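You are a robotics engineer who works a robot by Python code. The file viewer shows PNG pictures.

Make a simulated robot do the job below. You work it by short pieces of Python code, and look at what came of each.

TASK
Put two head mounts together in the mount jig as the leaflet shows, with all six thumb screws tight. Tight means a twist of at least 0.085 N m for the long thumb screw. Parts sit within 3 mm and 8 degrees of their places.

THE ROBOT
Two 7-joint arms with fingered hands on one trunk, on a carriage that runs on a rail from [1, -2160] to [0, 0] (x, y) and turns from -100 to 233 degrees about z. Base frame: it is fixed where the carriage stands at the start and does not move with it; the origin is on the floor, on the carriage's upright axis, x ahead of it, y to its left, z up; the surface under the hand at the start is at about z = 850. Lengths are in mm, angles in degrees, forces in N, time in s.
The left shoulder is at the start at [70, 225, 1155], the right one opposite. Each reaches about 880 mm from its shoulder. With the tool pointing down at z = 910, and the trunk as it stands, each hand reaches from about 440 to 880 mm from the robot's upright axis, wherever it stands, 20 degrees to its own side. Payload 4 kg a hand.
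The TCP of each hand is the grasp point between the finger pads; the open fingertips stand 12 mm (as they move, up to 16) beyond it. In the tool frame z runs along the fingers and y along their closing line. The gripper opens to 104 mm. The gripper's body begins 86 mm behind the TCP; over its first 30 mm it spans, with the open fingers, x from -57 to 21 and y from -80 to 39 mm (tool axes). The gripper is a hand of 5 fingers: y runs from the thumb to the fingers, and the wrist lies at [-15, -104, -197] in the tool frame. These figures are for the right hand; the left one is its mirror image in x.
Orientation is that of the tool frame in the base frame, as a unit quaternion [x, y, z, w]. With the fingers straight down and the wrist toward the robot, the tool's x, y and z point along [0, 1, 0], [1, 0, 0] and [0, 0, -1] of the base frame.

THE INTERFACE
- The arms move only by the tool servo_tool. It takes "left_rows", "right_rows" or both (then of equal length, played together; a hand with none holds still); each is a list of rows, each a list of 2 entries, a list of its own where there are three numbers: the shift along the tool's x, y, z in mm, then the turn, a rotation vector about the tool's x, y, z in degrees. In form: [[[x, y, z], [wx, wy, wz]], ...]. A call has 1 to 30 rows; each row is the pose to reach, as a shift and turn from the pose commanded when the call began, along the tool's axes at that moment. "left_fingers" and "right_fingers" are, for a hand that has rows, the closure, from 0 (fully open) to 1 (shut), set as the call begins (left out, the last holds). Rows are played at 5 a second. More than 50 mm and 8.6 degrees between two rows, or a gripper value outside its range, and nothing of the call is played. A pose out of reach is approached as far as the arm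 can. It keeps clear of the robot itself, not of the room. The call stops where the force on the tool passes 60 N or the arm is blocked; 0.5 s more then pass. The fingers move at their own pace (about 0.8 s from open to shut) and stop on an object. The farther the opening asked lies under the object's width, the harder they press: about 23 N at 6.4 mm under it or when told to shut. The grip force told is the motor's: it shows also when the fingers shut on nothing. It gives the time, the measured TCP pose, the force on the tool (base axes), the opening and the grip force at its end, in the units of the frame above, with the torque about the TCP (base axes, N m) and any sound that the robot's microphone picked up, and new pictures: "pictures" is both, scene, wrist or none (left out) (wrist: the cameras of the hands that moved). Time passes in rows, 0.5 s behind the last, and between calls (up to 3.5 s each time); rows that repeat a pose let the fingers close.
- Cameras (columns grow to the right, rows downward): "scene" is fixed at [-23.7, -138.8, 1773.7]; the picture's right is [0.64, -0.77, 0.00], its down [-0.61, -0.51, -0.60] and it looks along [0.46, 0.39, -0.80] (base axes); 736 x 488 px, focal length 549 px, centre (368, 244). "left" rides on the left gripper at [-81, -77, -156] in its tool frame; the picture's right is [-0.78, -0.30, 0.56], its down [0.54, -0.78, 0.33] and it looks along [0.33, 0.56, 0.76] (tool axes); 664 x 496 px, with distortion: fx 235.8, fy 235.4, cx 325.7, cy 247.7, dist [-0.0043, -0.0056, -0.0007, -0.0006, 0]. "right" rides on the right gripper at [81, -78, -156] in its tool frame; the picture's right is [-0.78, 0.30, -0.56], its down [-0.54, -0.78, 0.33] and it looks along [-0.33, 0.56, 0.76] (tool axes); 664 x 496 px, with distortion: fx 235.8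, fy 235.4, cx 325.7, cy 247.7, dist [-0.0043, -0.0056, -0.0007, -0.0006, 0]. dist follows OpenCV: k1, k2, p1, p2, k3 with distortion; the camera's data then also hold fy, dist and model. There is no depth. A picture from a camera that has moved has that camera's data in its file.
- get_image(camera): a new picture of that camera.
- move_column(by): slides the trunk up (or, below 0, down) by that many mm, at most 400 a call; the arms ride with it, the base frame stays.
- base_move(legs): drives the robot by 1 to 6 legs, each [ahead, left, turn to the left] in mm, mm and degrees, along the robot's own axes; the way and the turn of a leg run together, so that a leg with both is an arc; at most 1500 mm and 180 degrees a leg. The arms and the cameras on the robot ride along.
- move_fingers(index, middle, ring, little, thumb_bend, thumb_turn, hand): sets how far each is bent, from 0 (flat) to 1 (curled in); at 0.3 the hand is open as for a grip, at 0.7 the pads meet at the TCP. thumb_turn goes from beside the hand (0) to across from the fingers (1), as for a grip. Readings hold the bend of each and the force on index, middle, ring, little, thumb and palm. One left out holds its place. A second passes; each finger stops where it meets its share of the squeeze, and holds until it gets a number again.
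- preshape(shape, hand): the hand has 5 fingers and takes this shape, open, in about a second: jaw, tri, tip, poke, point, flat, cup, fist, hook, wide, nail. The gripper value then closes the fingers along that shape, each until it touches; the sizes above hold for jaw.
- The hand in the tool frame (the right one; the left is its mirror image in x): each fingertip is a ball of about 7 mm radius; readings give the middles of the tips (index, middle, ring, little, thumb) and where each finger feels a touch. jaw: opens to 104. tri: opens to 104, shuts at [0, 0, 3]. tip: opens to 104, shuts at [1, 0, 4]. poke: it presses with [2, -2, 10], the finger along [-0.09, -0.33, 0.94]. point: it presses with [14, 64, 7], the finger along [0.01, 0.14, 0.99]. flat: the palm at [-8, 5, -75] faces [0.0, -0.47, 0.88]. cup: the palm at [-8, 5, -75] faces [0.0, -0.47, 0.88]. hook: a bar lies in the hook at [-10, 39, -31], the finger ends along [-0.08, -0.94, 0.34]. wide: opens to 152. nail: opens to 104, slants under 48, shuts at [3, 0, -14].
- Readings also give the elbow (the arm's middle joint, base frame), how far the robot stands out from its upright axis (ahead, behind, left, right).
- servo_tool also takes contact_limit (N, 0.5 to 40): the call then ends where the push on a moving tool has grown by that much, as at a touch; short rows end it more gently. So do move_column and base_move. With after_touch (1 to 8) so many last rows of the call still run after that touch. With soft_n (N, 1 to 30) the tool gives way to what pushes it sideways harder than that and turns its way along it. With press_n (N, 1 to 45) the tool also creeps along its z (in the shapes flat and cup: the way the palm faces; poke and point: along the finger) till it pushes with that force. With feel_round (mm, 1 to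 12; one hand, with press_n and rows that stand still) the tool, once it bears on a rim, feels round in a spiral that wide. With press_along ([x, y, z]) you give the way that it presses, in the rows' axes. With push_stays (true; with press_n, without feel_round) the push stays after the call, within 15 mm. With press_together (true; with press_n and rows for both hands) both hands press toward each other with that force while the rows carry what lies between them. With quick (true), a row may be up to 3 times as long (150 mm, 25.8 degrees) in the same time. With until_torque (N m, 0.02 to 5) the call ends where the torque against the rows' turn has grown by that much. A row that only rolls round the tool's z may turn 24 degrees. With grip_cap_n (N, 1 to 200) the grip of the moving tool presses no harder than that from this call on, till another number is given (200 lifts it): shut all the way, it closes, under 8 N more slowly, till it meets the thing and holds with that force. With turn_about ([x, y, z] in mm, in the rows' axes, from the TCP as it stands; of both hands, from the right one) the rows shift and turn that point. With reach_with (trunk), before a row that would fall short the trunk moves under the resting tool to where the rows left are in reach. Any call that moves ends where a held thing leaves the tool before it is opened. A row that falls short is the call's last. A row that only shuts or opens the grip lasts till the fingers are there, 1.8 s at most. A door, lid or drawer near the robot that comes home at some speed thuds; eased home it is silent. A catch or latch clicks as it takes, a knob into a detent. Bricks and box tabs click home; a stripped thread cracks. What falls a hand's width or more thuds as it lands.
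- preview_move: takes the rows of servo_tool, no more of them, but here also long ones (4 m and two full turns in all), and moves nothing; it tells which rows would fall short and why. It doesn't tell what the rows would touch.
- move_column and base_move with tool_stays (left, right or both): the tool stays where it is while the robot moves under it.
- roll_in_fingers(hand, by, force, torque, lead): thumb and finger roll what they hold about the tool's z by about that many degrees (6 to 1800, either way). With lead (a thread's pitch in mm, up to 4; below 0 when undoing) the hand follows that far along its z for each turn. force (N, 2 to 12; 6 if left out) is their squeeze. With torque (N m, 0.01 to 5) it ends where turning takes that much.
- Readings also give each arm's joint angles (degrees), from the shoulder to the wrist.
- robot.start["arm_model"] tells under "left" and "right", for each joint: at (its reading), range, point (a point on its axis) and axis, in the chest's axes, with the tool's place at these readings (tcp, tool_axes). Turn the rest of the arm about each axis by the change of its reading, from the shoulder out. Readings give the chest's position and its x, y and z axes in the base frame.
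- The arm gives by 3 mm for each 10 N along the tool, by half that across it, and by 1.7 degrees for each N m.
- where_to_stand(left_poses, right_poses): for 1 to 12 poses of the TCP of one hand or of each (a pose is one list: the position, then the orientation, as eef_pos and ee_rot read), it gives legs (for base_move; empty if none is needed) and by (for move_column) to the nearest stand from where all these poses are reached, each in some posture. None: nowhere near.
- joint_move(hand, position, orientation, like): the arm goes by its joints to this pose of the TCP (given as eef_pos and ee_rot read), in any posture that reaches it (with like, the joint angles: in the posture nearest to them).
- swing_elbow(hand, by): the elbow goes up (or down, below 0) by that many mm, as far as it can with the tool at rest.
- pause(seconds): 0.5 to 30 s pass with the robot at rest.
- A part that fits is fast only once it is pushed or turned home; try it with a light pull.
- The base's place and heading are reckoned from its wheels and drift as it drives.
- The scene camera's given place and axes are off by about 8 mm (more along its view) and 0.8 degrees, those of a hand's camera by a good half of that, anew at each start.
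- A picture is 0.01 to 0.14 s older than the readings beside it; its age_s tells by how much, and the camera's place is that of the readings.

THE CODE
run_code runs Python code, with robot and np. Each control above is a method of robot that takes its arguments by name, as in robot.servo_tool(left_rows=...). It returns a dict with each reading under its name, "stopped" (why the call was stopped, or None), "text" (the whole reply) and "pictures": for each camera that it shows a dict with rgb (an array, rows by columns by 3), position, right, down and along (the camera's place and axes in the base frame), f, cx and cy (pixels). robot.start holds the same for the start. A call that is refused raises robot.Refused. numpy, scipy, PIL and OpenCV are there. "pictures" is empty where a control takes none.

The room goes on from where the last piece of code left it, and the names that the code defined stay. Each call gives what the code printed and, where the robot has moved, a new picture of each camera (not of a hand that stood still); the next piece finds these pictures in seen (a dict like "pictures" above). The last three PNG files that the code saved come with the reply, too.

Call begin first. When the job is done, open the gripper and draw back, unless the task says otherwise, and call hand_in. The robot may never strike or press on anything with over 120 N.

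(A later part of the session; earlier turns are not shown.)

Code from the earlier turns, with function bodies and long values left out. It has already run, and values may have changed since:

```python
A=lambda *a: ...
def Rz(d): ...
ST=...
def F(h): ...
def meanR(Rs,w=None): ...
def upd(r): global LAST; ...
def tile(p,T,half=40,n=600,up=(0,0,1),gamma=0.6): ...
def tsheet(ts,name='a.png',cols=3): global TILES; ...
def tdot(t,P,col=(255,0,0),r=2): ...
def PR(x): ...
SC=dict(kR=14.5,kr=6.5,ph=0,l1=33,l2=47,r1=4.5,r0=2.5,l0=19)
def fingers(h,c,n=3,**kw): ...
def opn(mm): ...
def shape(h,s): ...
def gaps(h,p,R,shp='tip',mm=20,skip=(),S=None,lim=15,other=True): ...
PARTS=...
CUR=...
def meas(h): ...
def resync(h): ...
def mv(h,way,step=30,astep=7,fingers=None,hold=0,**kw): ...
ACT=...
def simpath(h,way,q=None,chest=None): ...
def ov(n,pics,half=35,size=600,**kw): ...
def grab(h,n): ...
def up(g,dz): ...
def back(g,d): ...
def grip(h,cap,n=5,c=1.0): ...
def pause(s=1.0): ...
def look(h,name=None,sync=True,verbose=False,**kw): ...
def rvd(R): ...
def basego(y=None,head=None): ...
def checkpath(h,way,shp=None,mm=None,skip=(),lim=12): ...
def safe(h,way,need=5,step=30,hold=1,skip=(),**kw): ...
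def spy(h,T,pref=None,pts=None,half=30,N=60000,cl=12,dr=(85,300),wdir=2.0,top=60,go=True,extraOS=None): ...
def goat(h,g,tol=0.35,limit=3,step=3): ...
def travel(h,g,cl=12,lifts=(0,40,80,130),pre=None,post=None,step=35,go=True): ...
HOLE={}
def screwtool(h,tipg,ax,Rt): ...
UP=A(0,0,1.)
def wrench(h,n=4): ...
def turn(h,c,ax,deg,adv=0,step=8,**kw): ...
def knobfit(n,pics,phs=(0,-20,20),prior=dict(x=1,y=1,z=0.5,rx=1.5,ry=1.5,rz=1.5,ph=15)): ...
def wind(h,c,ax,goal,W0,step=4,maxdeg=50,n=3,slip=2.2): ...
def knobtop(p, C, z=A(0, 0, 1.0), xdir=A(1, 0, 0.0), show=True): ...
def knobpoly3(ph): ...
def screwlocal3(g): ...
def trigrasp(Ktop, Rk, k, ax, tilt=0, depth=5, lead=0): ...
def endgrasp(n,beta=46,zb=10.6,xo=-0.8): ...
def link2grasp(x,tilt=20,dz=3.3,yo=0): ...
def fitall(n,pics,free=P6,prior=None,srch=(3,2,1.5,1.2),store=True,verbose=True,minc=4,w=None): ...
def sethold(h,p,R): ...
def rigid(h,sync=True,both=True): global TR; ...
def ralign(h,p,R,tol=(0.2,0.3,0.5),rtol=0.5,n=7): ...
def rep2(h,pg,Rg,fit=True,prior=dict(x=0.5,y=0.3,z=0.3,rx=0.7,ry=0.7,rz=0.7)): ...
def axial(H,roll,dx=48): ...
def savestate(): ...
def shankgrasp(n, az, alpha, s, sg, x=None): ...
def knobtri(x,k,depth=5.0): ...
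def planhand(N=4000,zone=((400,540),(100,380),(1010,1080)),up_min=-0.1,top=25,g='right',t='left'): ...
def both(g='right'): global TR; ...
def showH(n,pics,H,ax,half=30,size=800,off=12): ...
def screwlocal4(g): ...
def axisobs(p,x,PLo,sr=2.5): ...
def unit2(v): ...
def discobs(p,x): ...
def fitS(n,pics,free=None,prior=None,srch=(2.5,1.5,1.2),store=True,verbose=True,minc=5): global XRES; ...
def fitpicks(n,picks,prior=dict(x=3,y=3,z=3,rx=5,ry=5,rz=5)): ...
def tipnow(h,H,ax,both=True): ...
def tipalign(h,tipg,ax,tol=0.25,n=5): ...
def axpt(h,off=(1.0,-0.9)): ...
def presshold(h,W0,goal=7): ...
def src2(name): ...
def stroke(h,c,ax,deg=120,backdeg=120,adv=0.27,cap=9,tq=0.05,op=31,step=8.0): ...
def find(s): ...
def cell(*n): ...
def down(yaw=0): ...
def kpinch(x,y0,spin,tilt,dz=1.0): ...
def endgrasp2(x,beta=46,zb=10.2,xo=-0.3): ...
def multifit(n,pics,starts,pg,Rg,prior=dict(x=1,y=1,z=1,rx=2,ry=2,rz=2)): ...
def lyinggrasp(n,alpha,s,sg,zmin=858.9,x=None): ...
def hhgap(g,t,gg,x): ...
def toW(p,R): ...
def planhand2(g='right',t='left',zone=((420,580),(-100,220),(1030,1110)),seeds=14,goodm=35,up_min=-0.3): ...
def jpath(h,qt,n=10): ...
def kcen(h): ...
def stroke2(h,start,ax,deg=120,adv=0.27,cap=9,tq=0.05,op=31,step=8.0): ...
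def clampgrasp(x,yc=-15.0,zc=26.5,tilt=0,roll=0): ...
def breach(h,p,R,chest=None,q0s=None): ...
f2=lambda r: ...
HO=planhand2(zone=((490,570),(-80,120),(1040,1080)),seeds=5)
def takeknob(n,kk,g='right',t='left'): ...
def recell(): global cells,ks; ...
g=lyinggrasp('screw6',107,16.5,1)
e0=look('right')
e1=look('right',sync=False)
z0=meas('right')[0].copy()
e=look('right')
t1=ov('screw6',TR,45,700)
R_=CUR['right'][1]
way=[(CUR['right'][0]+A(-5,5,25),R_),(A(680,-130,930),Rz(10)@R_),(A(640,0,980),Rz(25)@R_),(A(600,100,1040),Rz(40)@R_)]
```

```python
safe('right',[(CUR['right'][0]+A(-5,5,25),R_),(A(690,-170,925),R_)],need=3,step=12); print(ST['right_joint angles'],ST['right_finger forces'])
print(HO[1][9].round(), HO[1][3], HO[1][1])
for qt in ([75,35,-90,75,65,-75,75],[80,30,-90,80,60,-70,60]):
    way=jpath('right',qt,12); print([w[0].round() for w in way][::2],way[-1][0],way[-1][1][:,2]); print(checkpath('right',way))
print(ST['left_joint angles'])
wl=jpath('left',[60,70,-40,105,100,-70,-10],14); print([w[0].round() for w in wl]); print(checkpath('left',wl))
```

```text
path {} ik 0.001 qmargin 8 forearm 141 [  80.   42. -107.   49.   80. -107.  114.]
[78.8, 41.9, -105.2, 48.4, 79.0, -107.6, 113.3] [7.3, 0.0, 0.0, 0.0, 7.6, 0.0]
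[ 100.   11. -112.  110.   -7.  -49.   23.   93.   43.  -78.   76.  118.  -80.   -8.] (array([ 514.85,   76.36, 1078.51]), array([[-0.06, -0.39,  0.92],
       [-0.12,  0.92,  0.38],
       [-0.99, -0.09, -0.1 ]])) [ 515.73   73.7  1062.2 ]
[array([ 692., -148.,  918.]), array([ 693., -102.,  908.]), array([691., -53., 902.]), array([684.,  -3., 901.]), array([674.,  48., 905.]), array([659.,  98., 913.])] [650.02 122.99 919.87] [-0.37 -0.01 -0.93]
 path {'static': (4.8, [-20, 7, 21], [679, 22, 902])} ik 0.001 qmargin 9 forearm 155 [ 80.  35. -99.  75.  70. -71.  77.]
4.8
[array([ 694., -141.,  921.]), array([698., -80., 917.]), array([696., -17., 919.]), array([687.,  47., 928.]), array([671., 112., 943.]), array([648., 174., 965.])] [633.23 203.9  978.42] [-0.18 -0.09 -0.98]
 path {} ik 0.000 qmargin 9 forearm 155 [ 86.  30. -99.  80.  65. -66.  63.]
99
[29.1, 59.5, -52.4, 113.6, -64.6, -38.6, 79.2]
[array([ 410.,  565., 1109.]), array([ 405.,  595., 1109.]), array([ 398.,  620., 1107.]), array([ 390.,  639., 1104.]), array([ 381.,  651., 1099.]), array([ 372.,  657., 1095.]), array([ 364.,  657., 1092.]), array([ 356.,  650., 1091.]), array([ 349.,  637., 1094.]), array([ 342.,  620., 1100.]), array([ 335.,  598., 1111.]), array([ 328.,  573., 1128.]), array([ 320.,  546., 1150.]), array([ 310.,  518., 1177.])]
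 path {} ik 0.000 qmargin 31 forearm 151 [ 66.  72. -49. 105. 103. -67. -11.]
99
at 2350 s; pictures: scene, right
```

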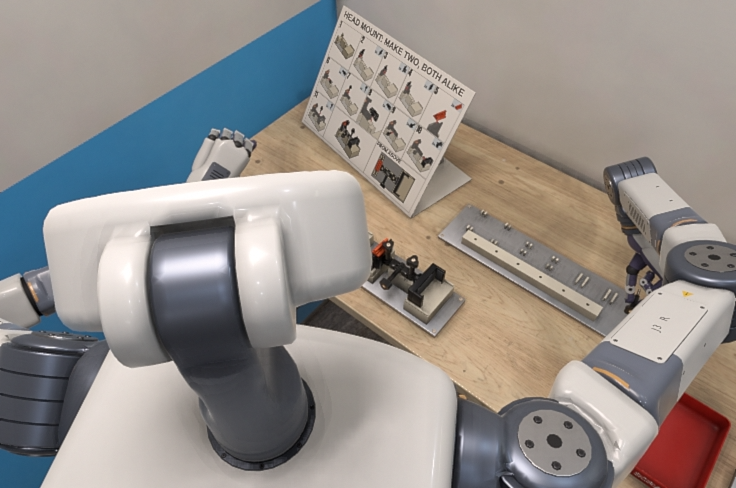

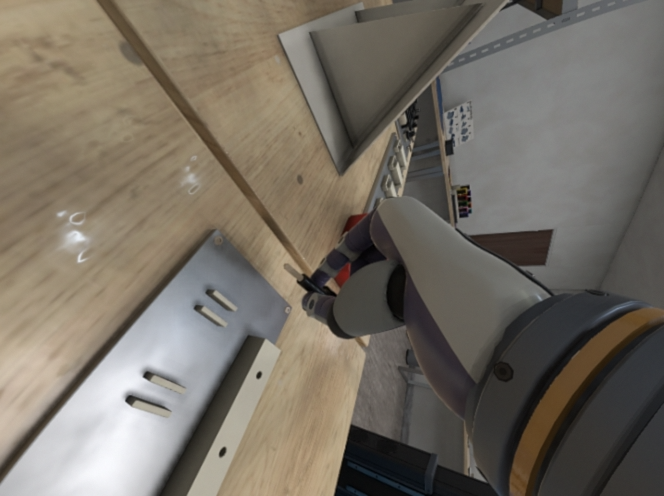

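```python
safe('left',wl,need=10,step=30,astep=7); print(ST['left_joint angles'])
shape('left','tri'); fingers('left',opn(32))
for qt in ([90,40,-95,100,40,-65,50],[95,45,-100,100,35,-60,45],[90,50,-95,105,40,-60,50]):
    way=jpath('right',qt,14); print([w[0].round() for w in way][::2],way[-1][0],way[-1][1][:,2]); print(checkpath('right',way))
```

```text
path {} ik 0.000 qmargin 31 forearm 151 [ 66.  72. -49. 105. 103. -67. -11.]
[65.5, 72.3, -47.8, 105.2, 102.6, -66.5, -11.1]
[array([ 698., -149.,  926.]), array([ 711., -103.,  933.]), array([720., -54., 947.]), array([723.,  -1., 967.]), array([718.,  54., 994.]), array([ 704.,  108., 1028.]), array([ 679.,  161., 1067.])] [ 662.91  185.02 1087.94] [ 0.37 -0.09 -0.93]
 path {} ik 0.000 qmargin 9 forearm 155 [  99.   39. -107.  100.   43.  -60.   56.]
99
[array([ 701., -153.,  928.]), array([ 722., -116.,  940.]), array([739., -74., 958.]), array([749., -27., 983.]), array([ 752.,   23., 1015.]), array([ 745.,   73., 1053.]), array([ 726.,  124., 1096.])] [ 711.86  147.85 1118.65] [ 0.52 -0.12 -0.84]
 path {} ik 0.000 qmargin 9 forearm 154 [ 102.   44. -110.  100.   37.  -57.   50.]
99
[array([ 698., -154.,  926.]), array([ 713., -118.,  932.]), array([724., -76., 946.]), array([729., -31., 966.]), array([727.,  16., 994.]), array([ 715.,   63., 1029.]), array([ 694.,  109., 1069.])] [ 678.34  131.02 1091.26] [ 0.36 -0.05 -0.93]
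 path {} ik 0.000 qmargin 9 forearm 155 [  98.   49. -106.  105.   42.  -56.   55.]
99
at 2358 s; pictures: scene, left
```

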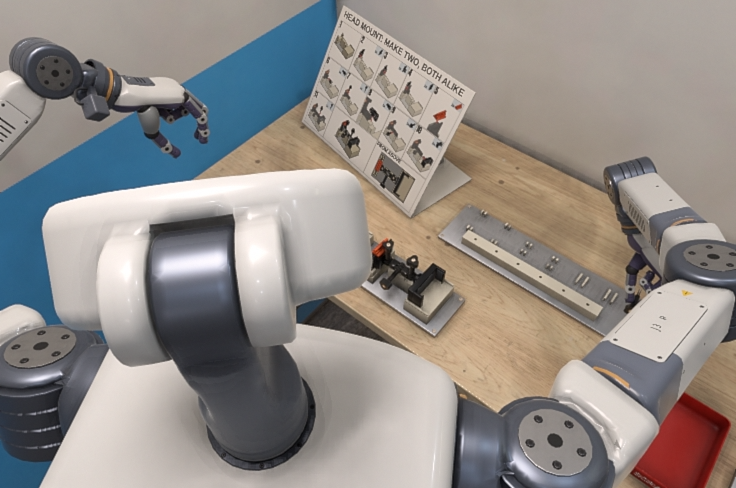

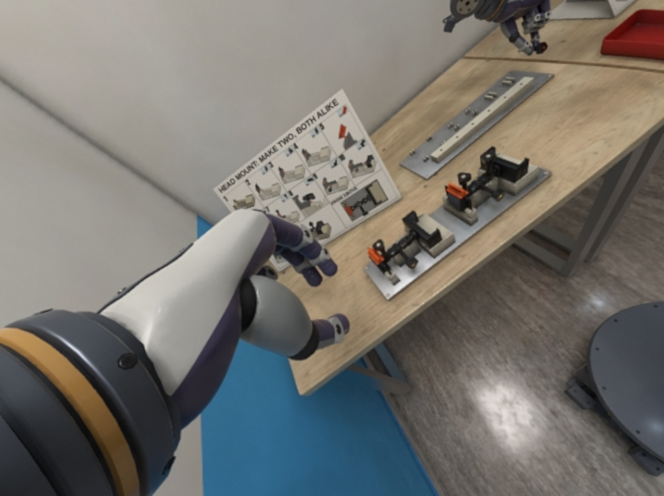

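```python
way=jpath('right',[90,40,-95,100,40,-65,50],14); way+=[(A(600,190,1140),way[-1][1])]
safe('right',way,need=10,step=20,astep=5); print(ST['right_joint angles'],ST['right_finger forces'],ST['right_touch'])
basego(head=12)
upd(robot.move_column(by=-100.)); ACT.clear()
for h in('left','right'): resync(h)
print(ST['chest position'],CUR['left'][0],CUR['right'][0],ST['right_finger forces'],ST['right_touch'])
rigid('right',both=False)
HO=planhand2(zone=((490,570),(100,320),(1050,1090)),seeds=5)
tsheet(ov('screw6',TR,45,700),'a.png',1)
```

```text
path {} ik 0.000 qmargin 9 forearm 155 [ 105.   38. -104.  110.   48.  -71.   60.]
[105.8, 37.3, -104.6, 110.2, 48.3, -70.7, 60.1] [7.1, 0.0, 0.1, 0.0, 7.1, 0.0] [[1.1, 4.3, 4.1], None, None, None, [1.6, -5.1, 3.9]]
base [0.7, 0.2, 12.3] None
left nloc (110, 0) off [ 1.27 -0.1   0.3 ] [0.06 0.04 0.02]
right nloc (110, 153) off [ 0.49 -0.24 -0.42] [ 0.08 -0.    0.02]
WOFF [ 0.79  0.08 -0.  ] yaw -0.03 [0.7, 0.2, 12.3]
[0.7, -2.6, 1181.6] [ 452.99  400.63 1079.22] [ 629.75    1.57 1038.5 ] [6.7, 0.0, 0.1, 0.0, 6.5, 0.0] [[0.9, 5.0, 4.7], None, None, None, [1.2, -4.0, 3.7]]
0.8 [ 497.  277. 1050.] axis [0.3 0.4 0.9] Gz [ 0.8  0.5 -0.2] Gy [-0.5  0.8 -0.2] Ty [ 0.9 -0.5 -0.1] k 0 d 9 fd 102 m 34 [ 106.   11. -112.  110.    8.  -36.   10.   76.   49.  -57.   85.  110.  -80.    5.]
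0.9 [ 491.  265. 1050.] axis [0.4 0.5 0.8] Gz [ 0.9  0.4 -0.3] Gy [-0.5  0.8 -0.3] Ty [ 0.8 -0.5 -0. ] k 0 d 9 fd 96 m 34 [ 106.   11. -107.  110.   29.  -39.   -7.   73.   48.  -55.   82.  117.  -80.    1.]
0.9 [ 547.  245. 1050.] axis [0.3 0.2 0.9] Gz [ 1.   0.2 -0. ] Gy [-0.2  1.  -0.2] Ty [ 0.7 -0.7 -0. ] k 0 d 9 fd 58 m 34 [  99.   11. -112.  110.   -4.  -58.   14.   87.   37.  -69.   73.  112.  -80.  -15.]
2.8 [ 571.  129. 1050.] axis [0.4 0.6 0.7] Gz [ 1.  -0.1  0. ] Gy [ 0.1  0.7 -0.7] Ty [ 0.5  0.4 -0.7] k 1 d 6 fd 61 m 33 [ 106.   10. -111.  111.   34.  -80.  -21.  110.   18. -109.   63.  126.  -81.   77.]
3.1 [ 571.  195. 1090.] axis [-0.7  0.6  0.4] Gz [0.4 0.5 0.8] Gy [ 0.3  0.8 -0.6] Ty [ 0.1 -0.5  0.9] k 0 d 9 fd 38 m 34 [ 42.  22. -64. 104. 124.  20. 111.  32.  44. -25. 110. 119. -29. -70.]
3.6 [ 571.  300. 1050.] axis [-1.   0.1  0.1] Gz [-0.2  1.  -0.1] Gy [-0.1 -0.1 -1. ] Ty [-0.1 -1.   0.2] k 2 d 9 fd 64 m 30 [ 90.  10. -91.  66. 126. -56. 138.  50.  71. -64. 114.  15.  15. -19.]
5.9 [ 571.  247. 1090.] axis [-0.4  0.8 -0.3] Gz [0.1 0.7 0.7] Gy [ 0.8  0.3 -0.4] Ty [-0.3 -0.5 -0.8] k 2 d 9 fd -1 m 33 [  80.   12. -113.   92.  -49.  -63.  -85.   51.   45.  -38.   79.  131.  -80.  138.]
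6.1 [ 571.  100. 1050.] axis [-0.8  0.2  0.5] Gz [0.1 0.9 0.3] Gy [-0.4  0.3 -0.8] Ty [-0.2  0.7 -0.7] k 1 d 6 fd 92 m 33 [  95.   47. -112.   98.    3.   36.  -77.  119.   14. -110.  111.   78.  -80. -138.]
at 2370 s; pictures: scene, right, left, a.png
```

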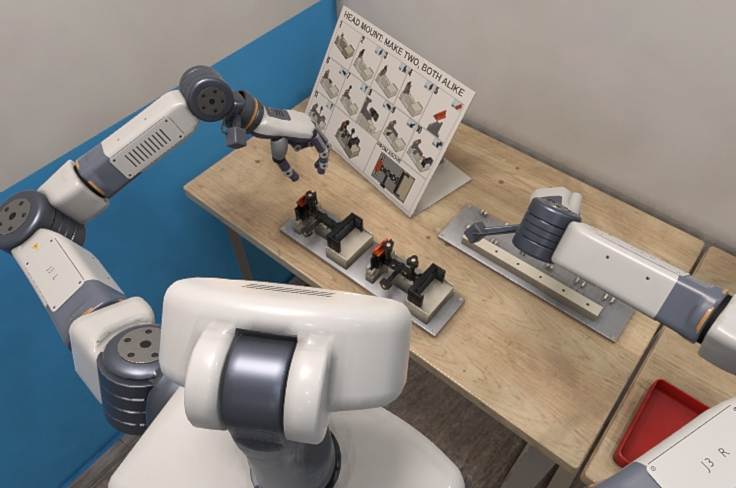

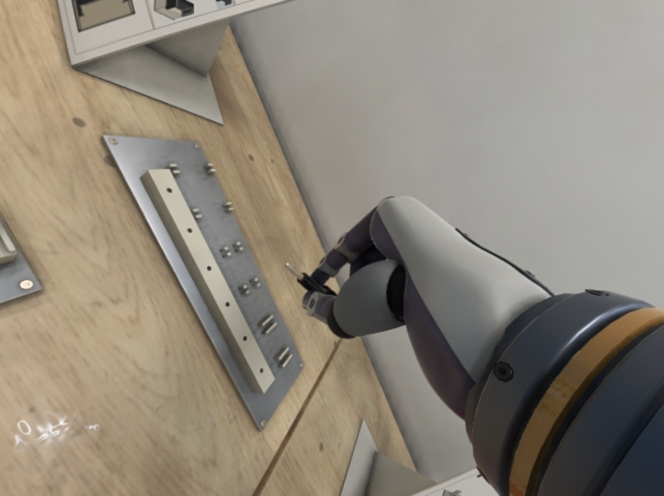

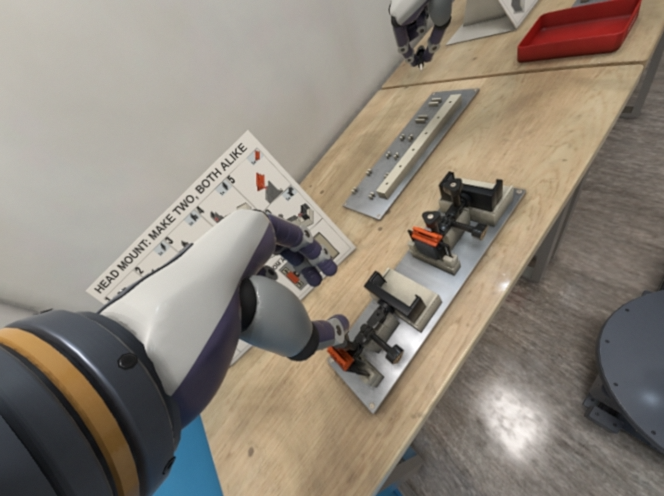

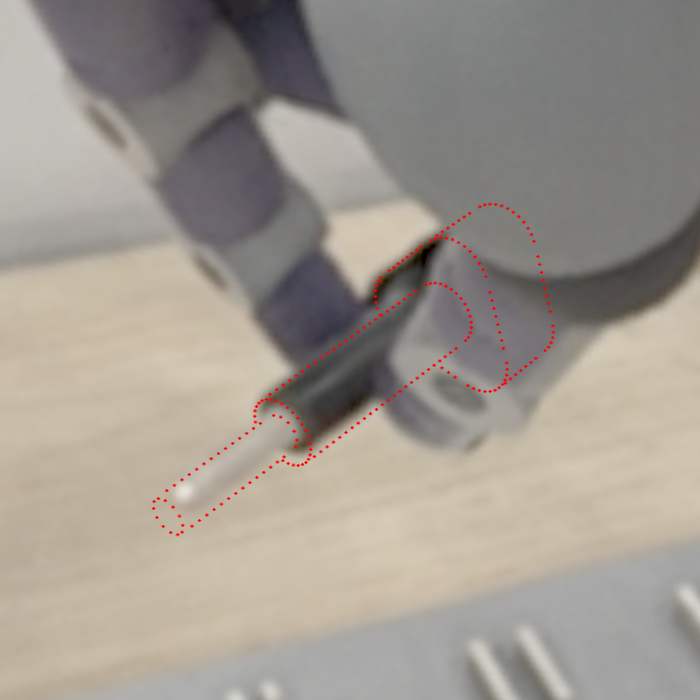

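```python
v=HO[0]; gg,gl,kk=v[3],v[4],v[5]
w=travel('right',gg,lifts=(0,30,60),go=False); print(simpath('right',w))
mv('right',w,step=20,astep=5,hold=1)
print(ST['right_finger forces'],ST['right_touch'],ST['right_joint angles'])
rigid('right',both=False)
travel('left',back(gl,45),lifts=(0,30,60))
print(ST['left_joint angles'])
both()
fitS('screw6',TR,prior=dict(x=1.5,y=1.5,z=1.5,rx=4,ry=4,rz=4,ph=5),srch=(4,3,2,1.5)); sethold('right',*PR(PARTS['screw6']))
gl=knobtri(PR(PARTS['screw6']),kk); print(gaps('left',*gl,shp='tri',mm=30))
mv('left',back(gl,15),step=15,hold=1); both(); fitS('screw6',TR,prior=dict(x=0.7,y=0.7,z=0.7,rx=2,ry=2,rz=2,ph=3)); sethold('right',*PR(PARTS['screw6']))
print(ST['right_finger forces'])
tsheet(ov('screw6',TR,45,800),'a.png',2)
```

```text
travel right lift 0 clear 66 qm 25
(np.float64(0.0), 25, array([ 113.,    8., -120.,  110.,    2.,  -35.,   25.]), array([ 432., -168., 1307.]))
[7.4, 0.0, 0.1, 0.1, 7.1, 0.1] [[0.9, 6.1, 4.7], None, None, None, [0.6, -5.4, 4.4]] [112.4, 8.4, -119.2, 109.4, 1.4, -34.8, 24.5]
 travel left lift 0 clear 40 qm 29
[80.0, 45.4, -53.3, 77.2, 109.1, -87.0, 3.1]
nloc (95, 258) (68, 105) [0.09 0.1  0.1 ] [0.16 0.09 0.09]
screw6 p [ 496.18  276.97 1047.91] d [-0.89 -0.46 -2.12] rot [-0.62  2.49  0.  ] ph 1.3 sd [0.18 0.3  0.46 1.6  0.49 0.39] n 95 med 0.13 axis obs [13] disc 1 xres 0.13
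{'other': (6.4, [0, -23, 3])}
nloc (99, 263) (89, 99) [0.09 0.1  0.1 ] [0.14 0.08 0.09]
screw6 p [ 496.92  276.58 1047.21] d [ 0.    0.05 -0.27] rot [0.05 0.14 0.  ] ph 0.7 sd [0.15 0.25 0.35 1.43 0.41 0.34] n 90 med 0.10 axis obs [13, 1] disc 1 xres 0.37
[7.0, 0.0, 0.0, 0.0, 6.8, 0.1]
at 2378 s; pictures: scene, right, left, a.png
```

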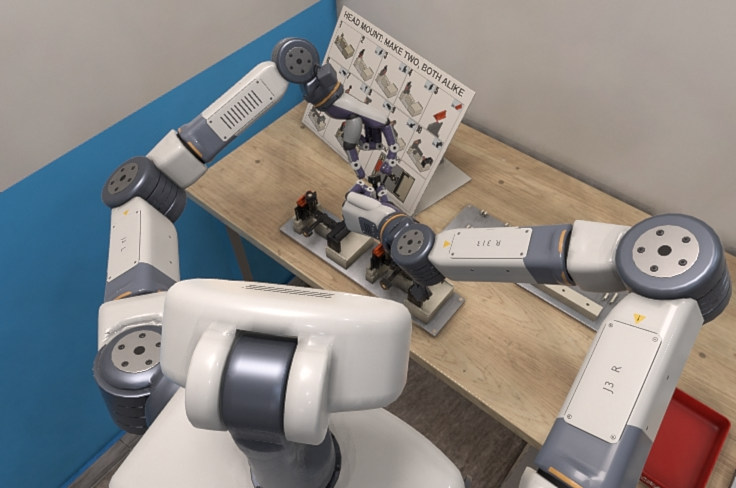

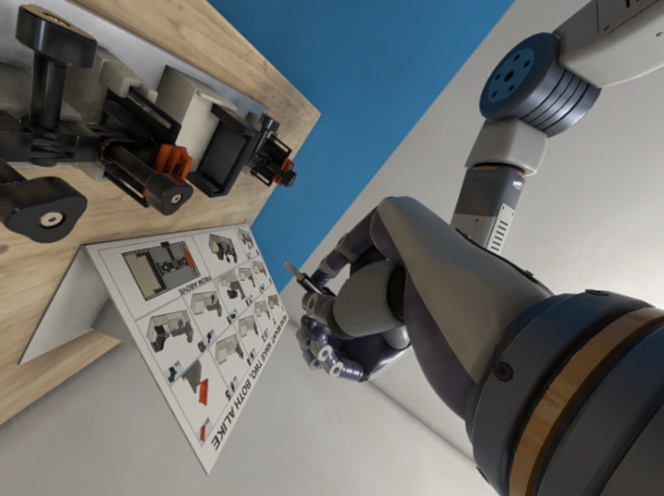

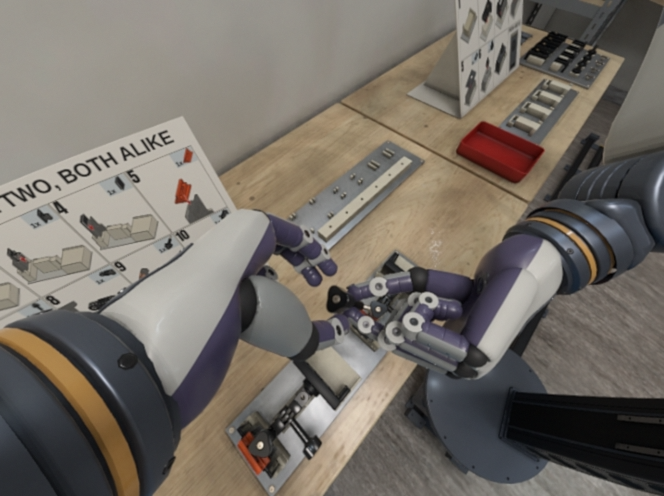

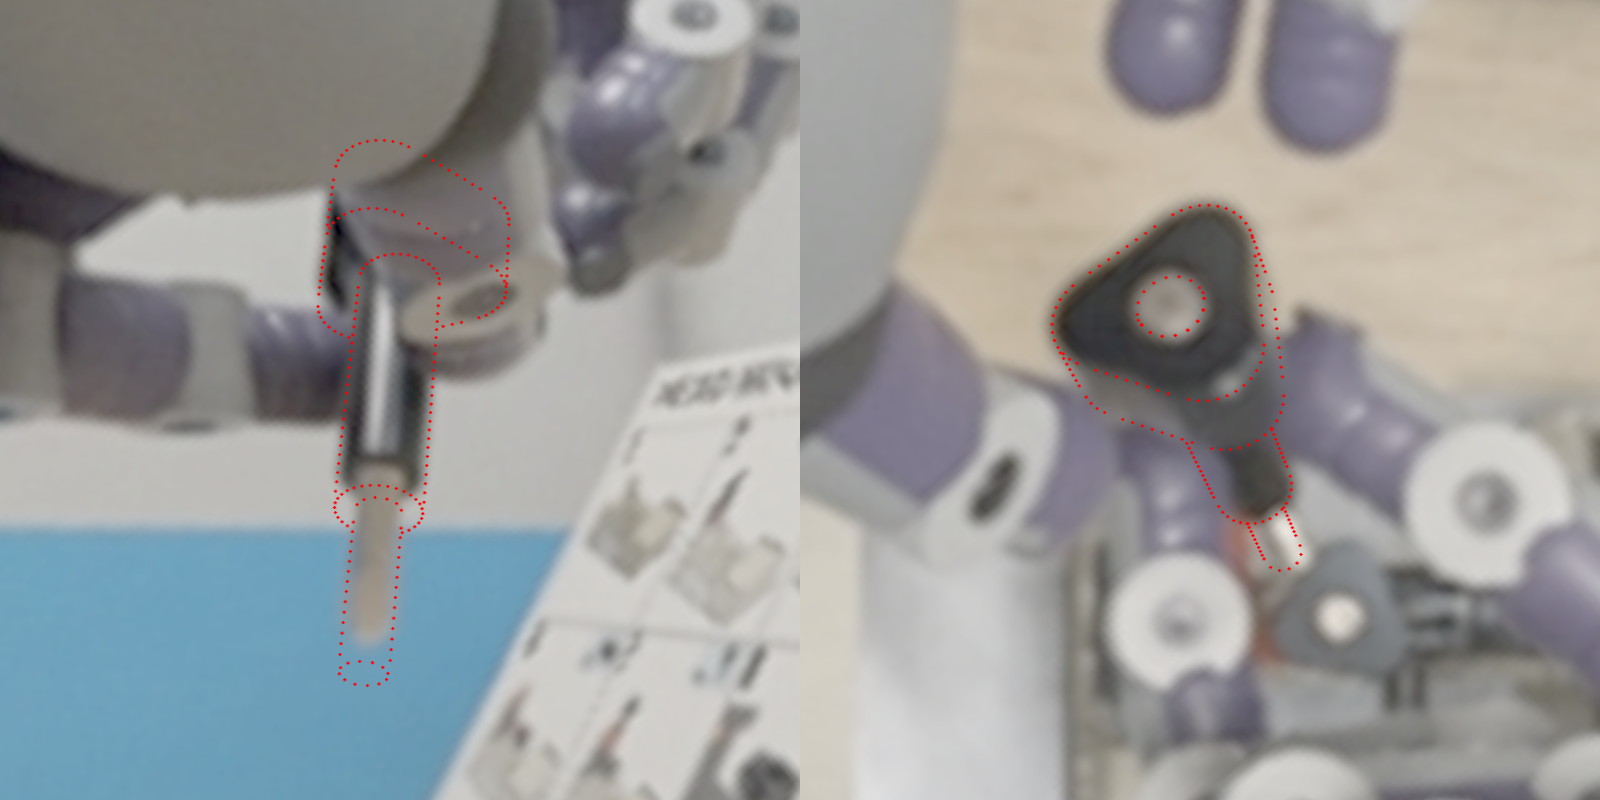

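```python
p,R=fitpicks('screw6',[(380,477,0.),(369,636,-19.3),(1170,303,42.9)],prior=dict(x=3,y=3,z=4,rx=2,ry=2,rz=2))
print(p-PR(PARTS['screw6'])[0],rvd(R@PR(PARTS['screw6'])[1].T))
sethold('right',p,R)
fitS('screw6',TR,prior=dict(x=0.4,y=0.4,z=0.3,rx=2,ry=2,rz=2,ph=3),srch=(1.5,1.2)); sethold('right',*PR(PARTS['screw6']))
tsheet(ov('screw6',TR,45,800),'a.png',2)
```

```text
picks res px [ 0.   0.  -0.  -0.1 -0.  -0. ]
[0.3  0.14 3.5 ] [-0.84 -0.54  0.63]
screw6 p [ 497.08  276.7  1050.7 ] d [-0.14 -0.02 -0.  ] rot [ 0.1  -0.39  0.  ] ph 0.9 sd [0.12 0.18 0.2  1.79 0.28 0.3 ] n 91 med 0.13 axis obs [11, 6] disc 1 xres 0.70
at 2378 s; pictures: a.png
```

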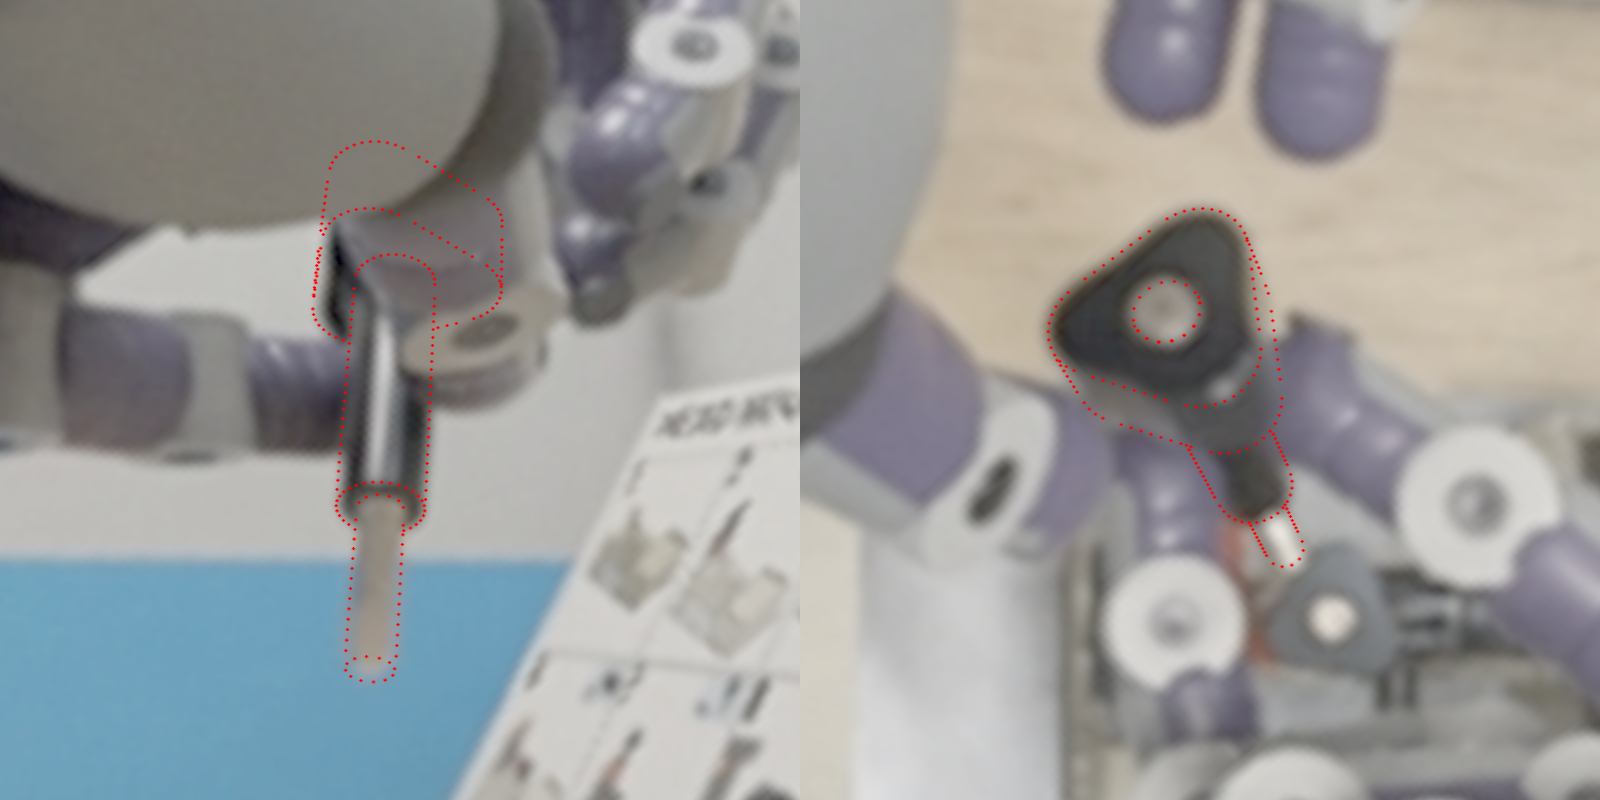

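```python
takeknob('screw6',kk)
tsheet(ov('screw6',TR,45,800),'a.png',2)
```

```text
at goal err (tool axes) [0.03 0.12 0.03] rot [ 0.19 -0.19 -0.08] F [ 0.4 -0.8 -0.4]
[0.0, 0.0, 0.1, 0.0, 0.1, 0.0] [7.2, 0.0, 0.0, 0.0, 6.9, 0.0]
grip left open 14.0 force 4.8 [2.6, 2.4, 0.2, 0.0, 4.0, 0.0] tips [-8.3, 13.2, 4.2] [-0.4, -16.3, 3.2] F [ 0.5  0.  -0.1]
grip left open 13.1 force 9.2 [4.0, 4.4, 0.1, 0.0, 8.0, 0.0] tips [-9.6, 12.3, 3.4] [0.0, -15.0, 3.0] F [ 1.1 -0.3  0.6]
[[-9.6, 12.3, 3.4], [9.1, 14.7, 3.9], [24.8, -4.1, -65.1], [36.3, -4.9, -70.1], [0.0, -15.0, 3.0]] [[-3.7, 10.2, 5.2], [5.4, 11.4, 4.5], None, None, [0.6, -10.6, 2.7]] [7.2, 0.0, 0.1, 0.0, 7.0, 0.1] [-0.9  0.3  0.8]
nloc (98, 262) (90, 200) [0.09 0.1  0.1 ] [0.14 0.08 0.1 ]
screw6 p [ 497.55  277.17 1050.92] d [0.55 0.36 0.17] rot [-0.4  -1.76  0.  ] ph 0.6 sd [0.12 0.17 0.25 2.45 0.24 0.32] n 73 med 0.05 axis obs [12, 6] disc 1 xres 0.22
screw6 p [ 497.51  277.71 1050.66] d [-0.36  0.52 -0.22] rot [0.44 0.41 0.  ] ph -1.1 sd [0.15 0.16 0.24 2.38 0.24 0.35] n 104 med 0.22 axis obs [9, 19] disc 1 xres 0.49
('screw6', array([ 0.67, -0.2 , 40.78]), array([[-0.02,  1.  , -0.01],
       [ 1.  ,  0.02, -0.02],
       [-0.02, -0.01, -1.  ]])) [5.1, 4.7, 0.0, 0.0, 8.5, 0.0]
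at 2390 s; pictures: scene, right, left, a.png
```

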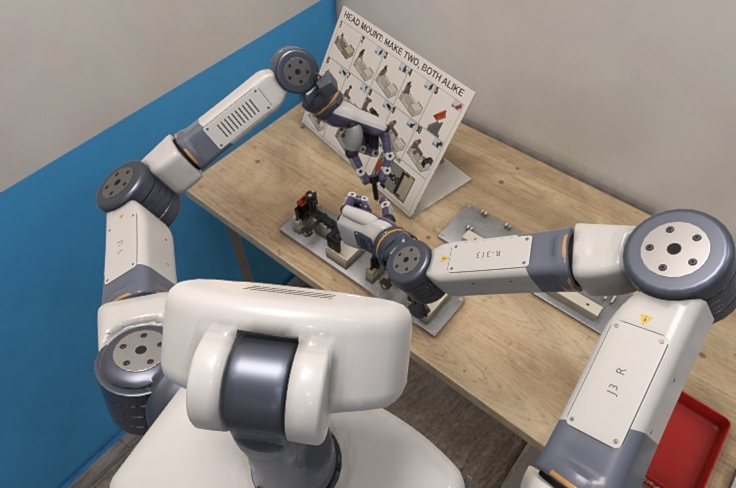

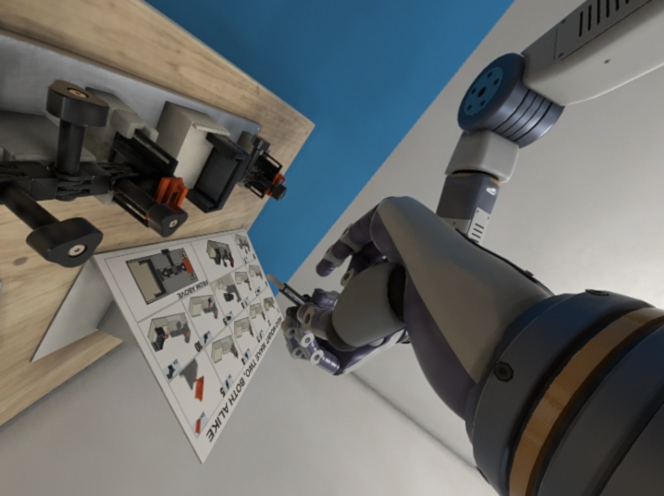

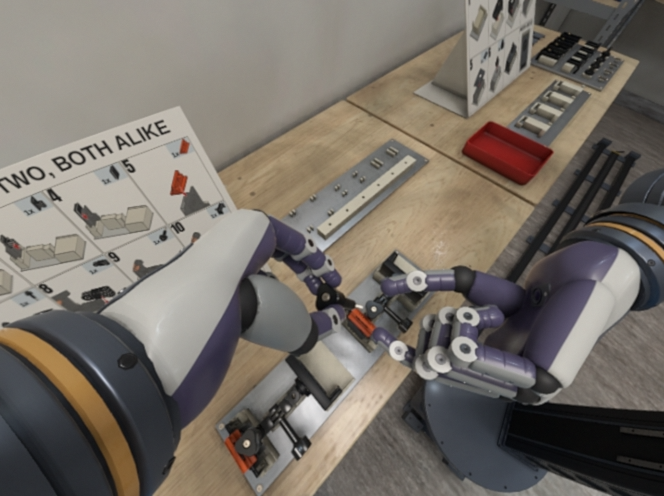

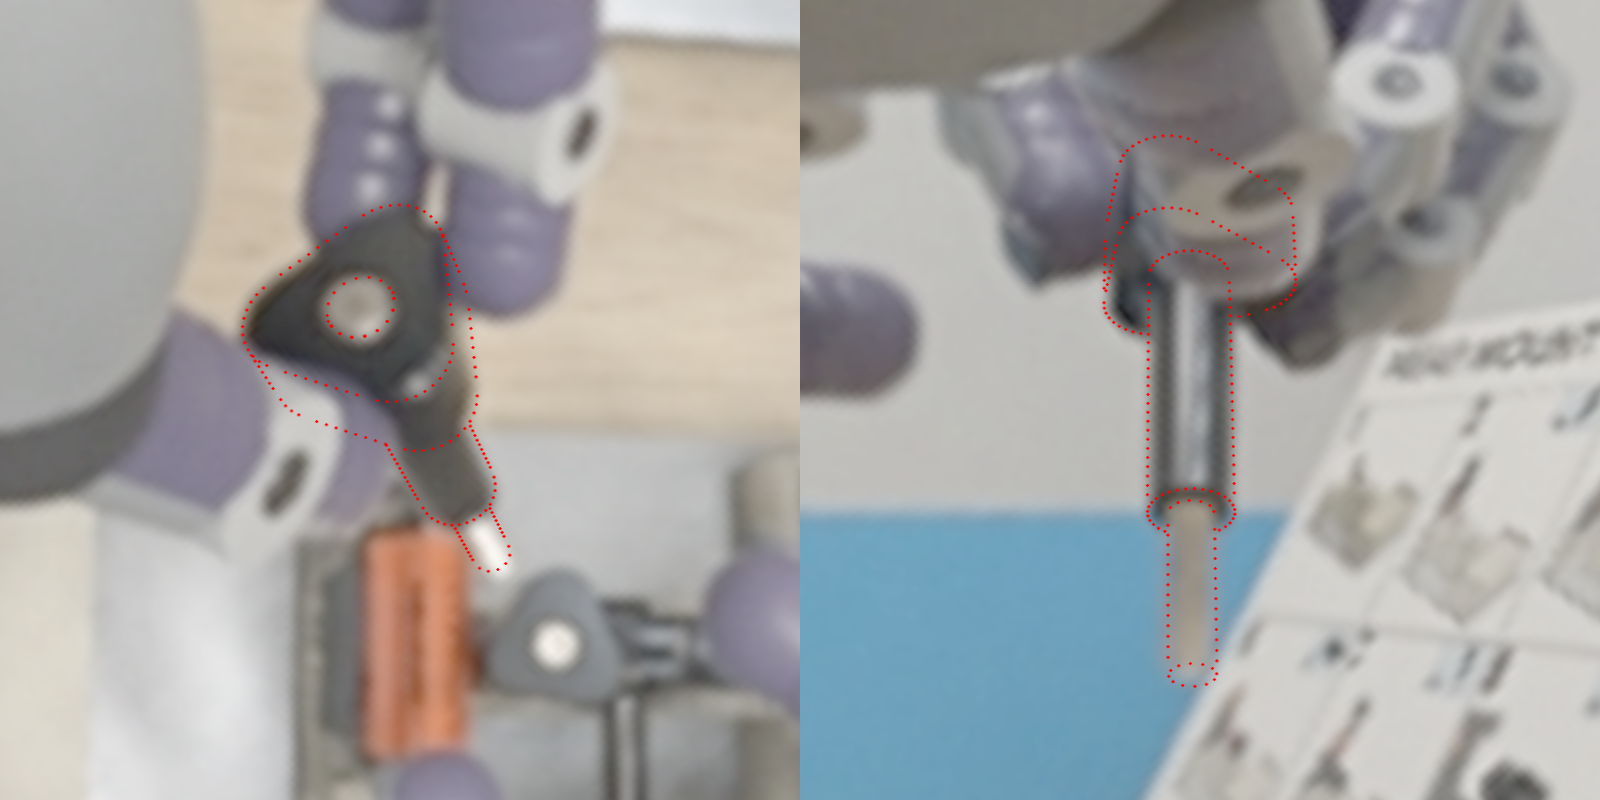

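```python
H=HOLE['L3']
for yaw in (10,-30,-70,-110):
    gt=screwtool('left',H+A(0,0,-19.3),UP,down(yaw)); print(yaw,f2(breach('left',*gt)),gaps('left',*gt,shp='tri',mm=31,lim=25,other=False))
safe('right',[(back(CUR['right'],40)[0]+A(0,0,15),CUR['right'][1]),(A(480,70,1090),meanR([CUR['right'][1],down(70)]))],need=8)
shape('right','fist')
gt=screwtool('left',H+A(0,0,8),UP,down(10))
safe('left',[up(gt,55),up(gt,15),gt],need=4,step=20); print(ST['left_joint angles'],ST['left_finger forces'])
b=spy('right',H+A(0,0,12),[(1,-0.25,0.3),(-1,-0.3,0.3)],pts=[H+A(0,0,1),H+A(0,0,25)],N=40000,half=35,dr=(100,260),wdir=4)
rigid('left'); tipnow('left',H,UP)
tsheet(showH('screw6',TR,H,UP,38,800,22),'a.png',2)
```

```text
10 (30, 142) {'clamp1': (23.2, [-8, 22, 4])}
-30 (40, 138) {'clamp1': (19.4, [-8, 22, 4])}
-70 (45, 136) {'clamp1': (19.4, [8, 22, 4]), 'screw3': (14.0, [0, -29, -9])}
-110 (26, 136) {'clamp1': (19.4, [8, 22, 4]), 'screw3': (12.0, [0, -29, -9])}
 path {} ik 0.000 qmargin 12 forearm 203 [ 140.   34. -131.  131.   50.  -24.   30.]
 path {'clamp1': (8.7, [-1, 0, 60], [485, 382, 987]), 'link4': (8.4, [3, 0, 60], [485, 382, 987])} ik 0.000 qmargin 30 forearm 177 [ 74.  63. -70. 114.  60. -74.  49.]
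[72.7, 62.7, -67.7, 114.1, 59.4, -74.8, 48.7] [4.4, 4.8, 0.0, 0.0, 7.6, 0.0]
 spy right dir [-0.94 -0.19  0.27] dist 180 res 2.07 clear 11 q [  61.  -14. -104.   78.  -50. -111.  102.]
  err 1.1 nloc (110, 111) [0.14 0.08 0.11]
 tip-H [-0.43 -1.19  8.4 ] tilt [0.04 0.25 0.  ] F [-0.1  0.2 -0.3] cmd-act [-0.    0.01  0.  ]
at 2400 s; pictures: scene, right, left, a.png
```

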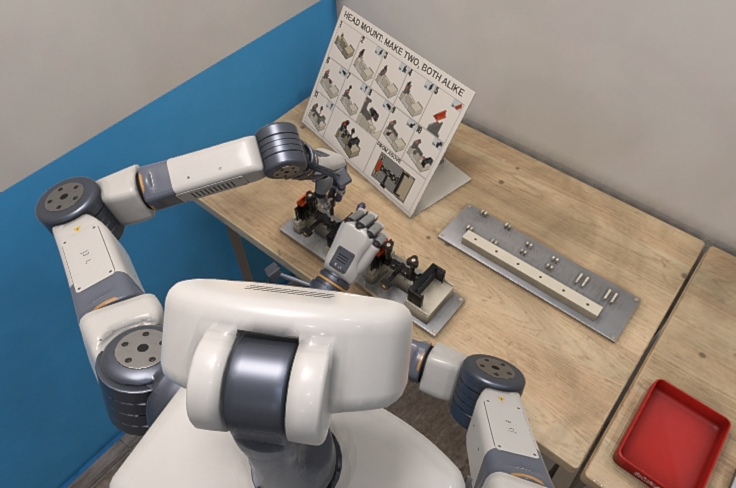

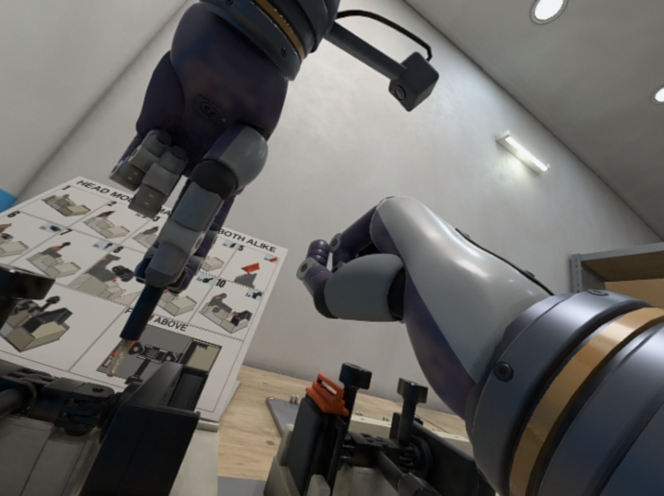

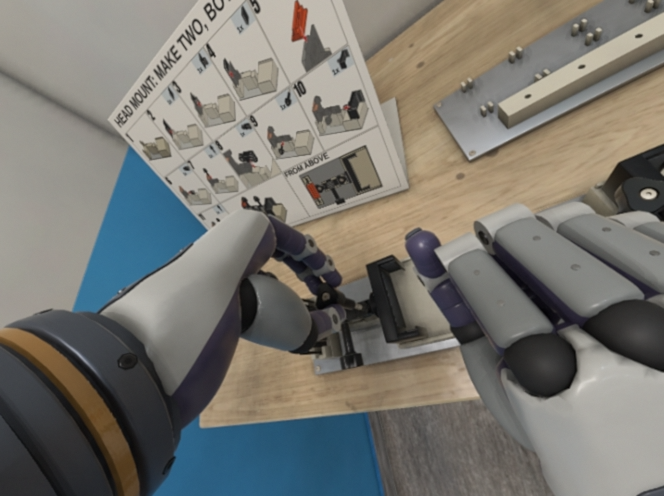

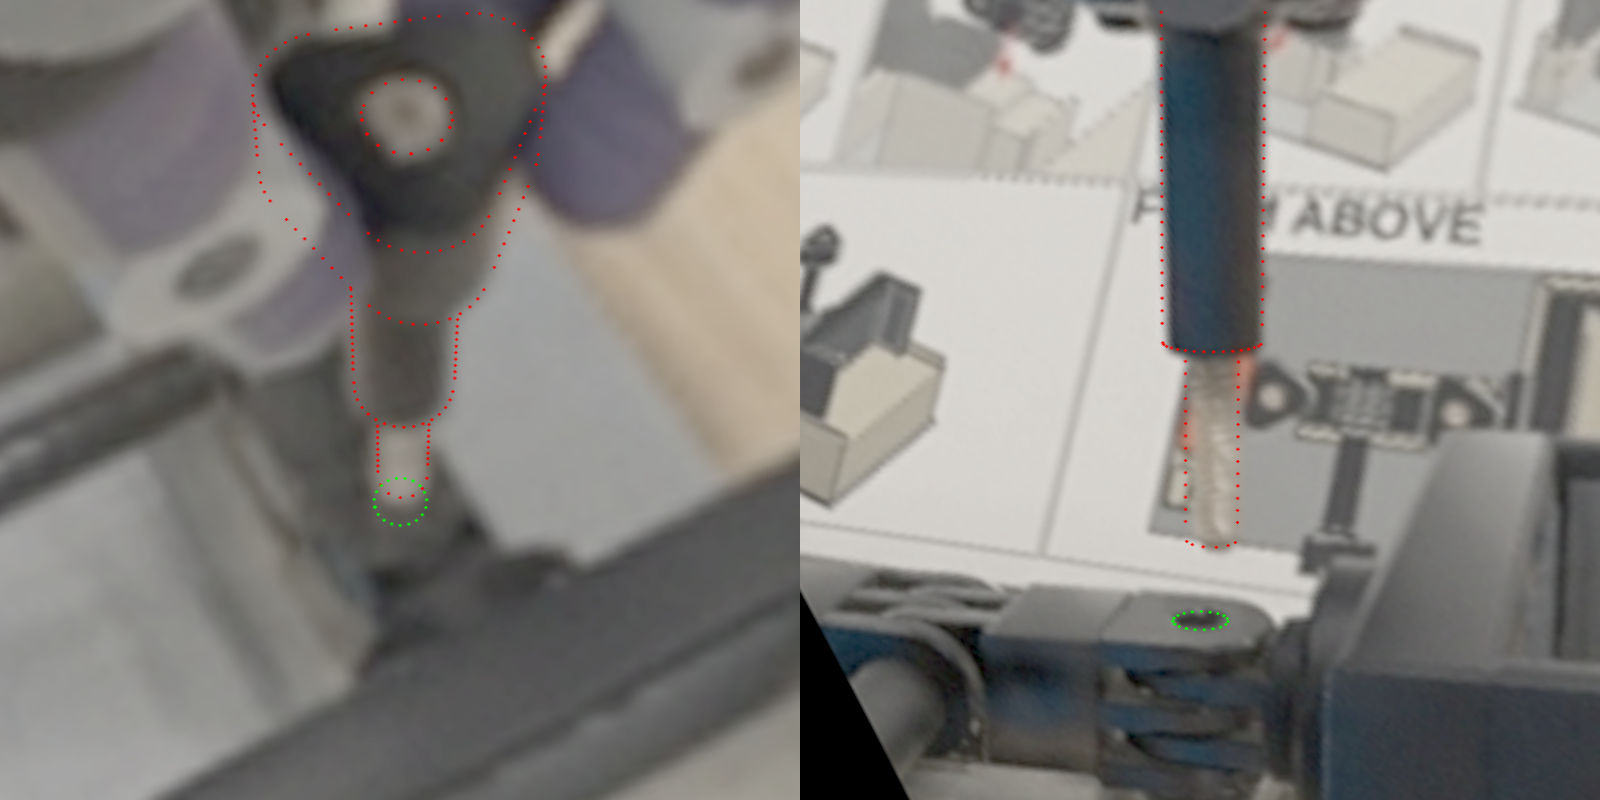

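```python
print(CUR['right'][0], gaps('left',*up(CUR['left'],-28),shp='tri',mm=14,lim=60))
tipalign('left',H+UP*1.8,UP); tipnow('left',H,UP)
p,R=PR(PARTS['screw6']); tip=p-R[:,2]*SC['l0']
ts=[tile(q,H+UP*4,half=14,n=700,gamma=0.8) for q in TR]
for t in ts: print(t['r'],t['dn'])
for t in ts:
    tdot(t,tip,(255,0,0),2); tdot(t,H,(0,255,0),2); tdot(t,p,(255,255,0),2)
tsheet(ts,'a.png',2)
```

```text
[ 493.54  280.68 1010.39] {'static': (44.4, [8, 14, 4]), 'baseA': (54.8, [8, 14, 4]), 'link1': (33.5, [8, 14, 4]), 'cap1': (50.4, [8, 14, 4]), 'clamp1': (21.8, [-8, 14, 4]), 'screw1': (37.9, [8, 14, 4]), 'screw3': (29.3, [8, 14, 4]), 'fork2': (47.7, [8, 14, 4]), 'link4': (29.9, [8, 14, 4]), 'other': (27.4, [-81, -78, -160])}
 tip-H [-0.07  0.34  0.97] tilt [0.03 0.24 0.  ] F [0. 0. 1.] cmd-act [ 0.61 -0.61  0.83]
[ 0.86 -0.51  0.  ] [-0.45 -0.77 -0.45]
[ 0.23 -0.97  0.  ] [-0.3  -0.07 -0.95]
at 2405 s; pictures: scene, left, a.png
```

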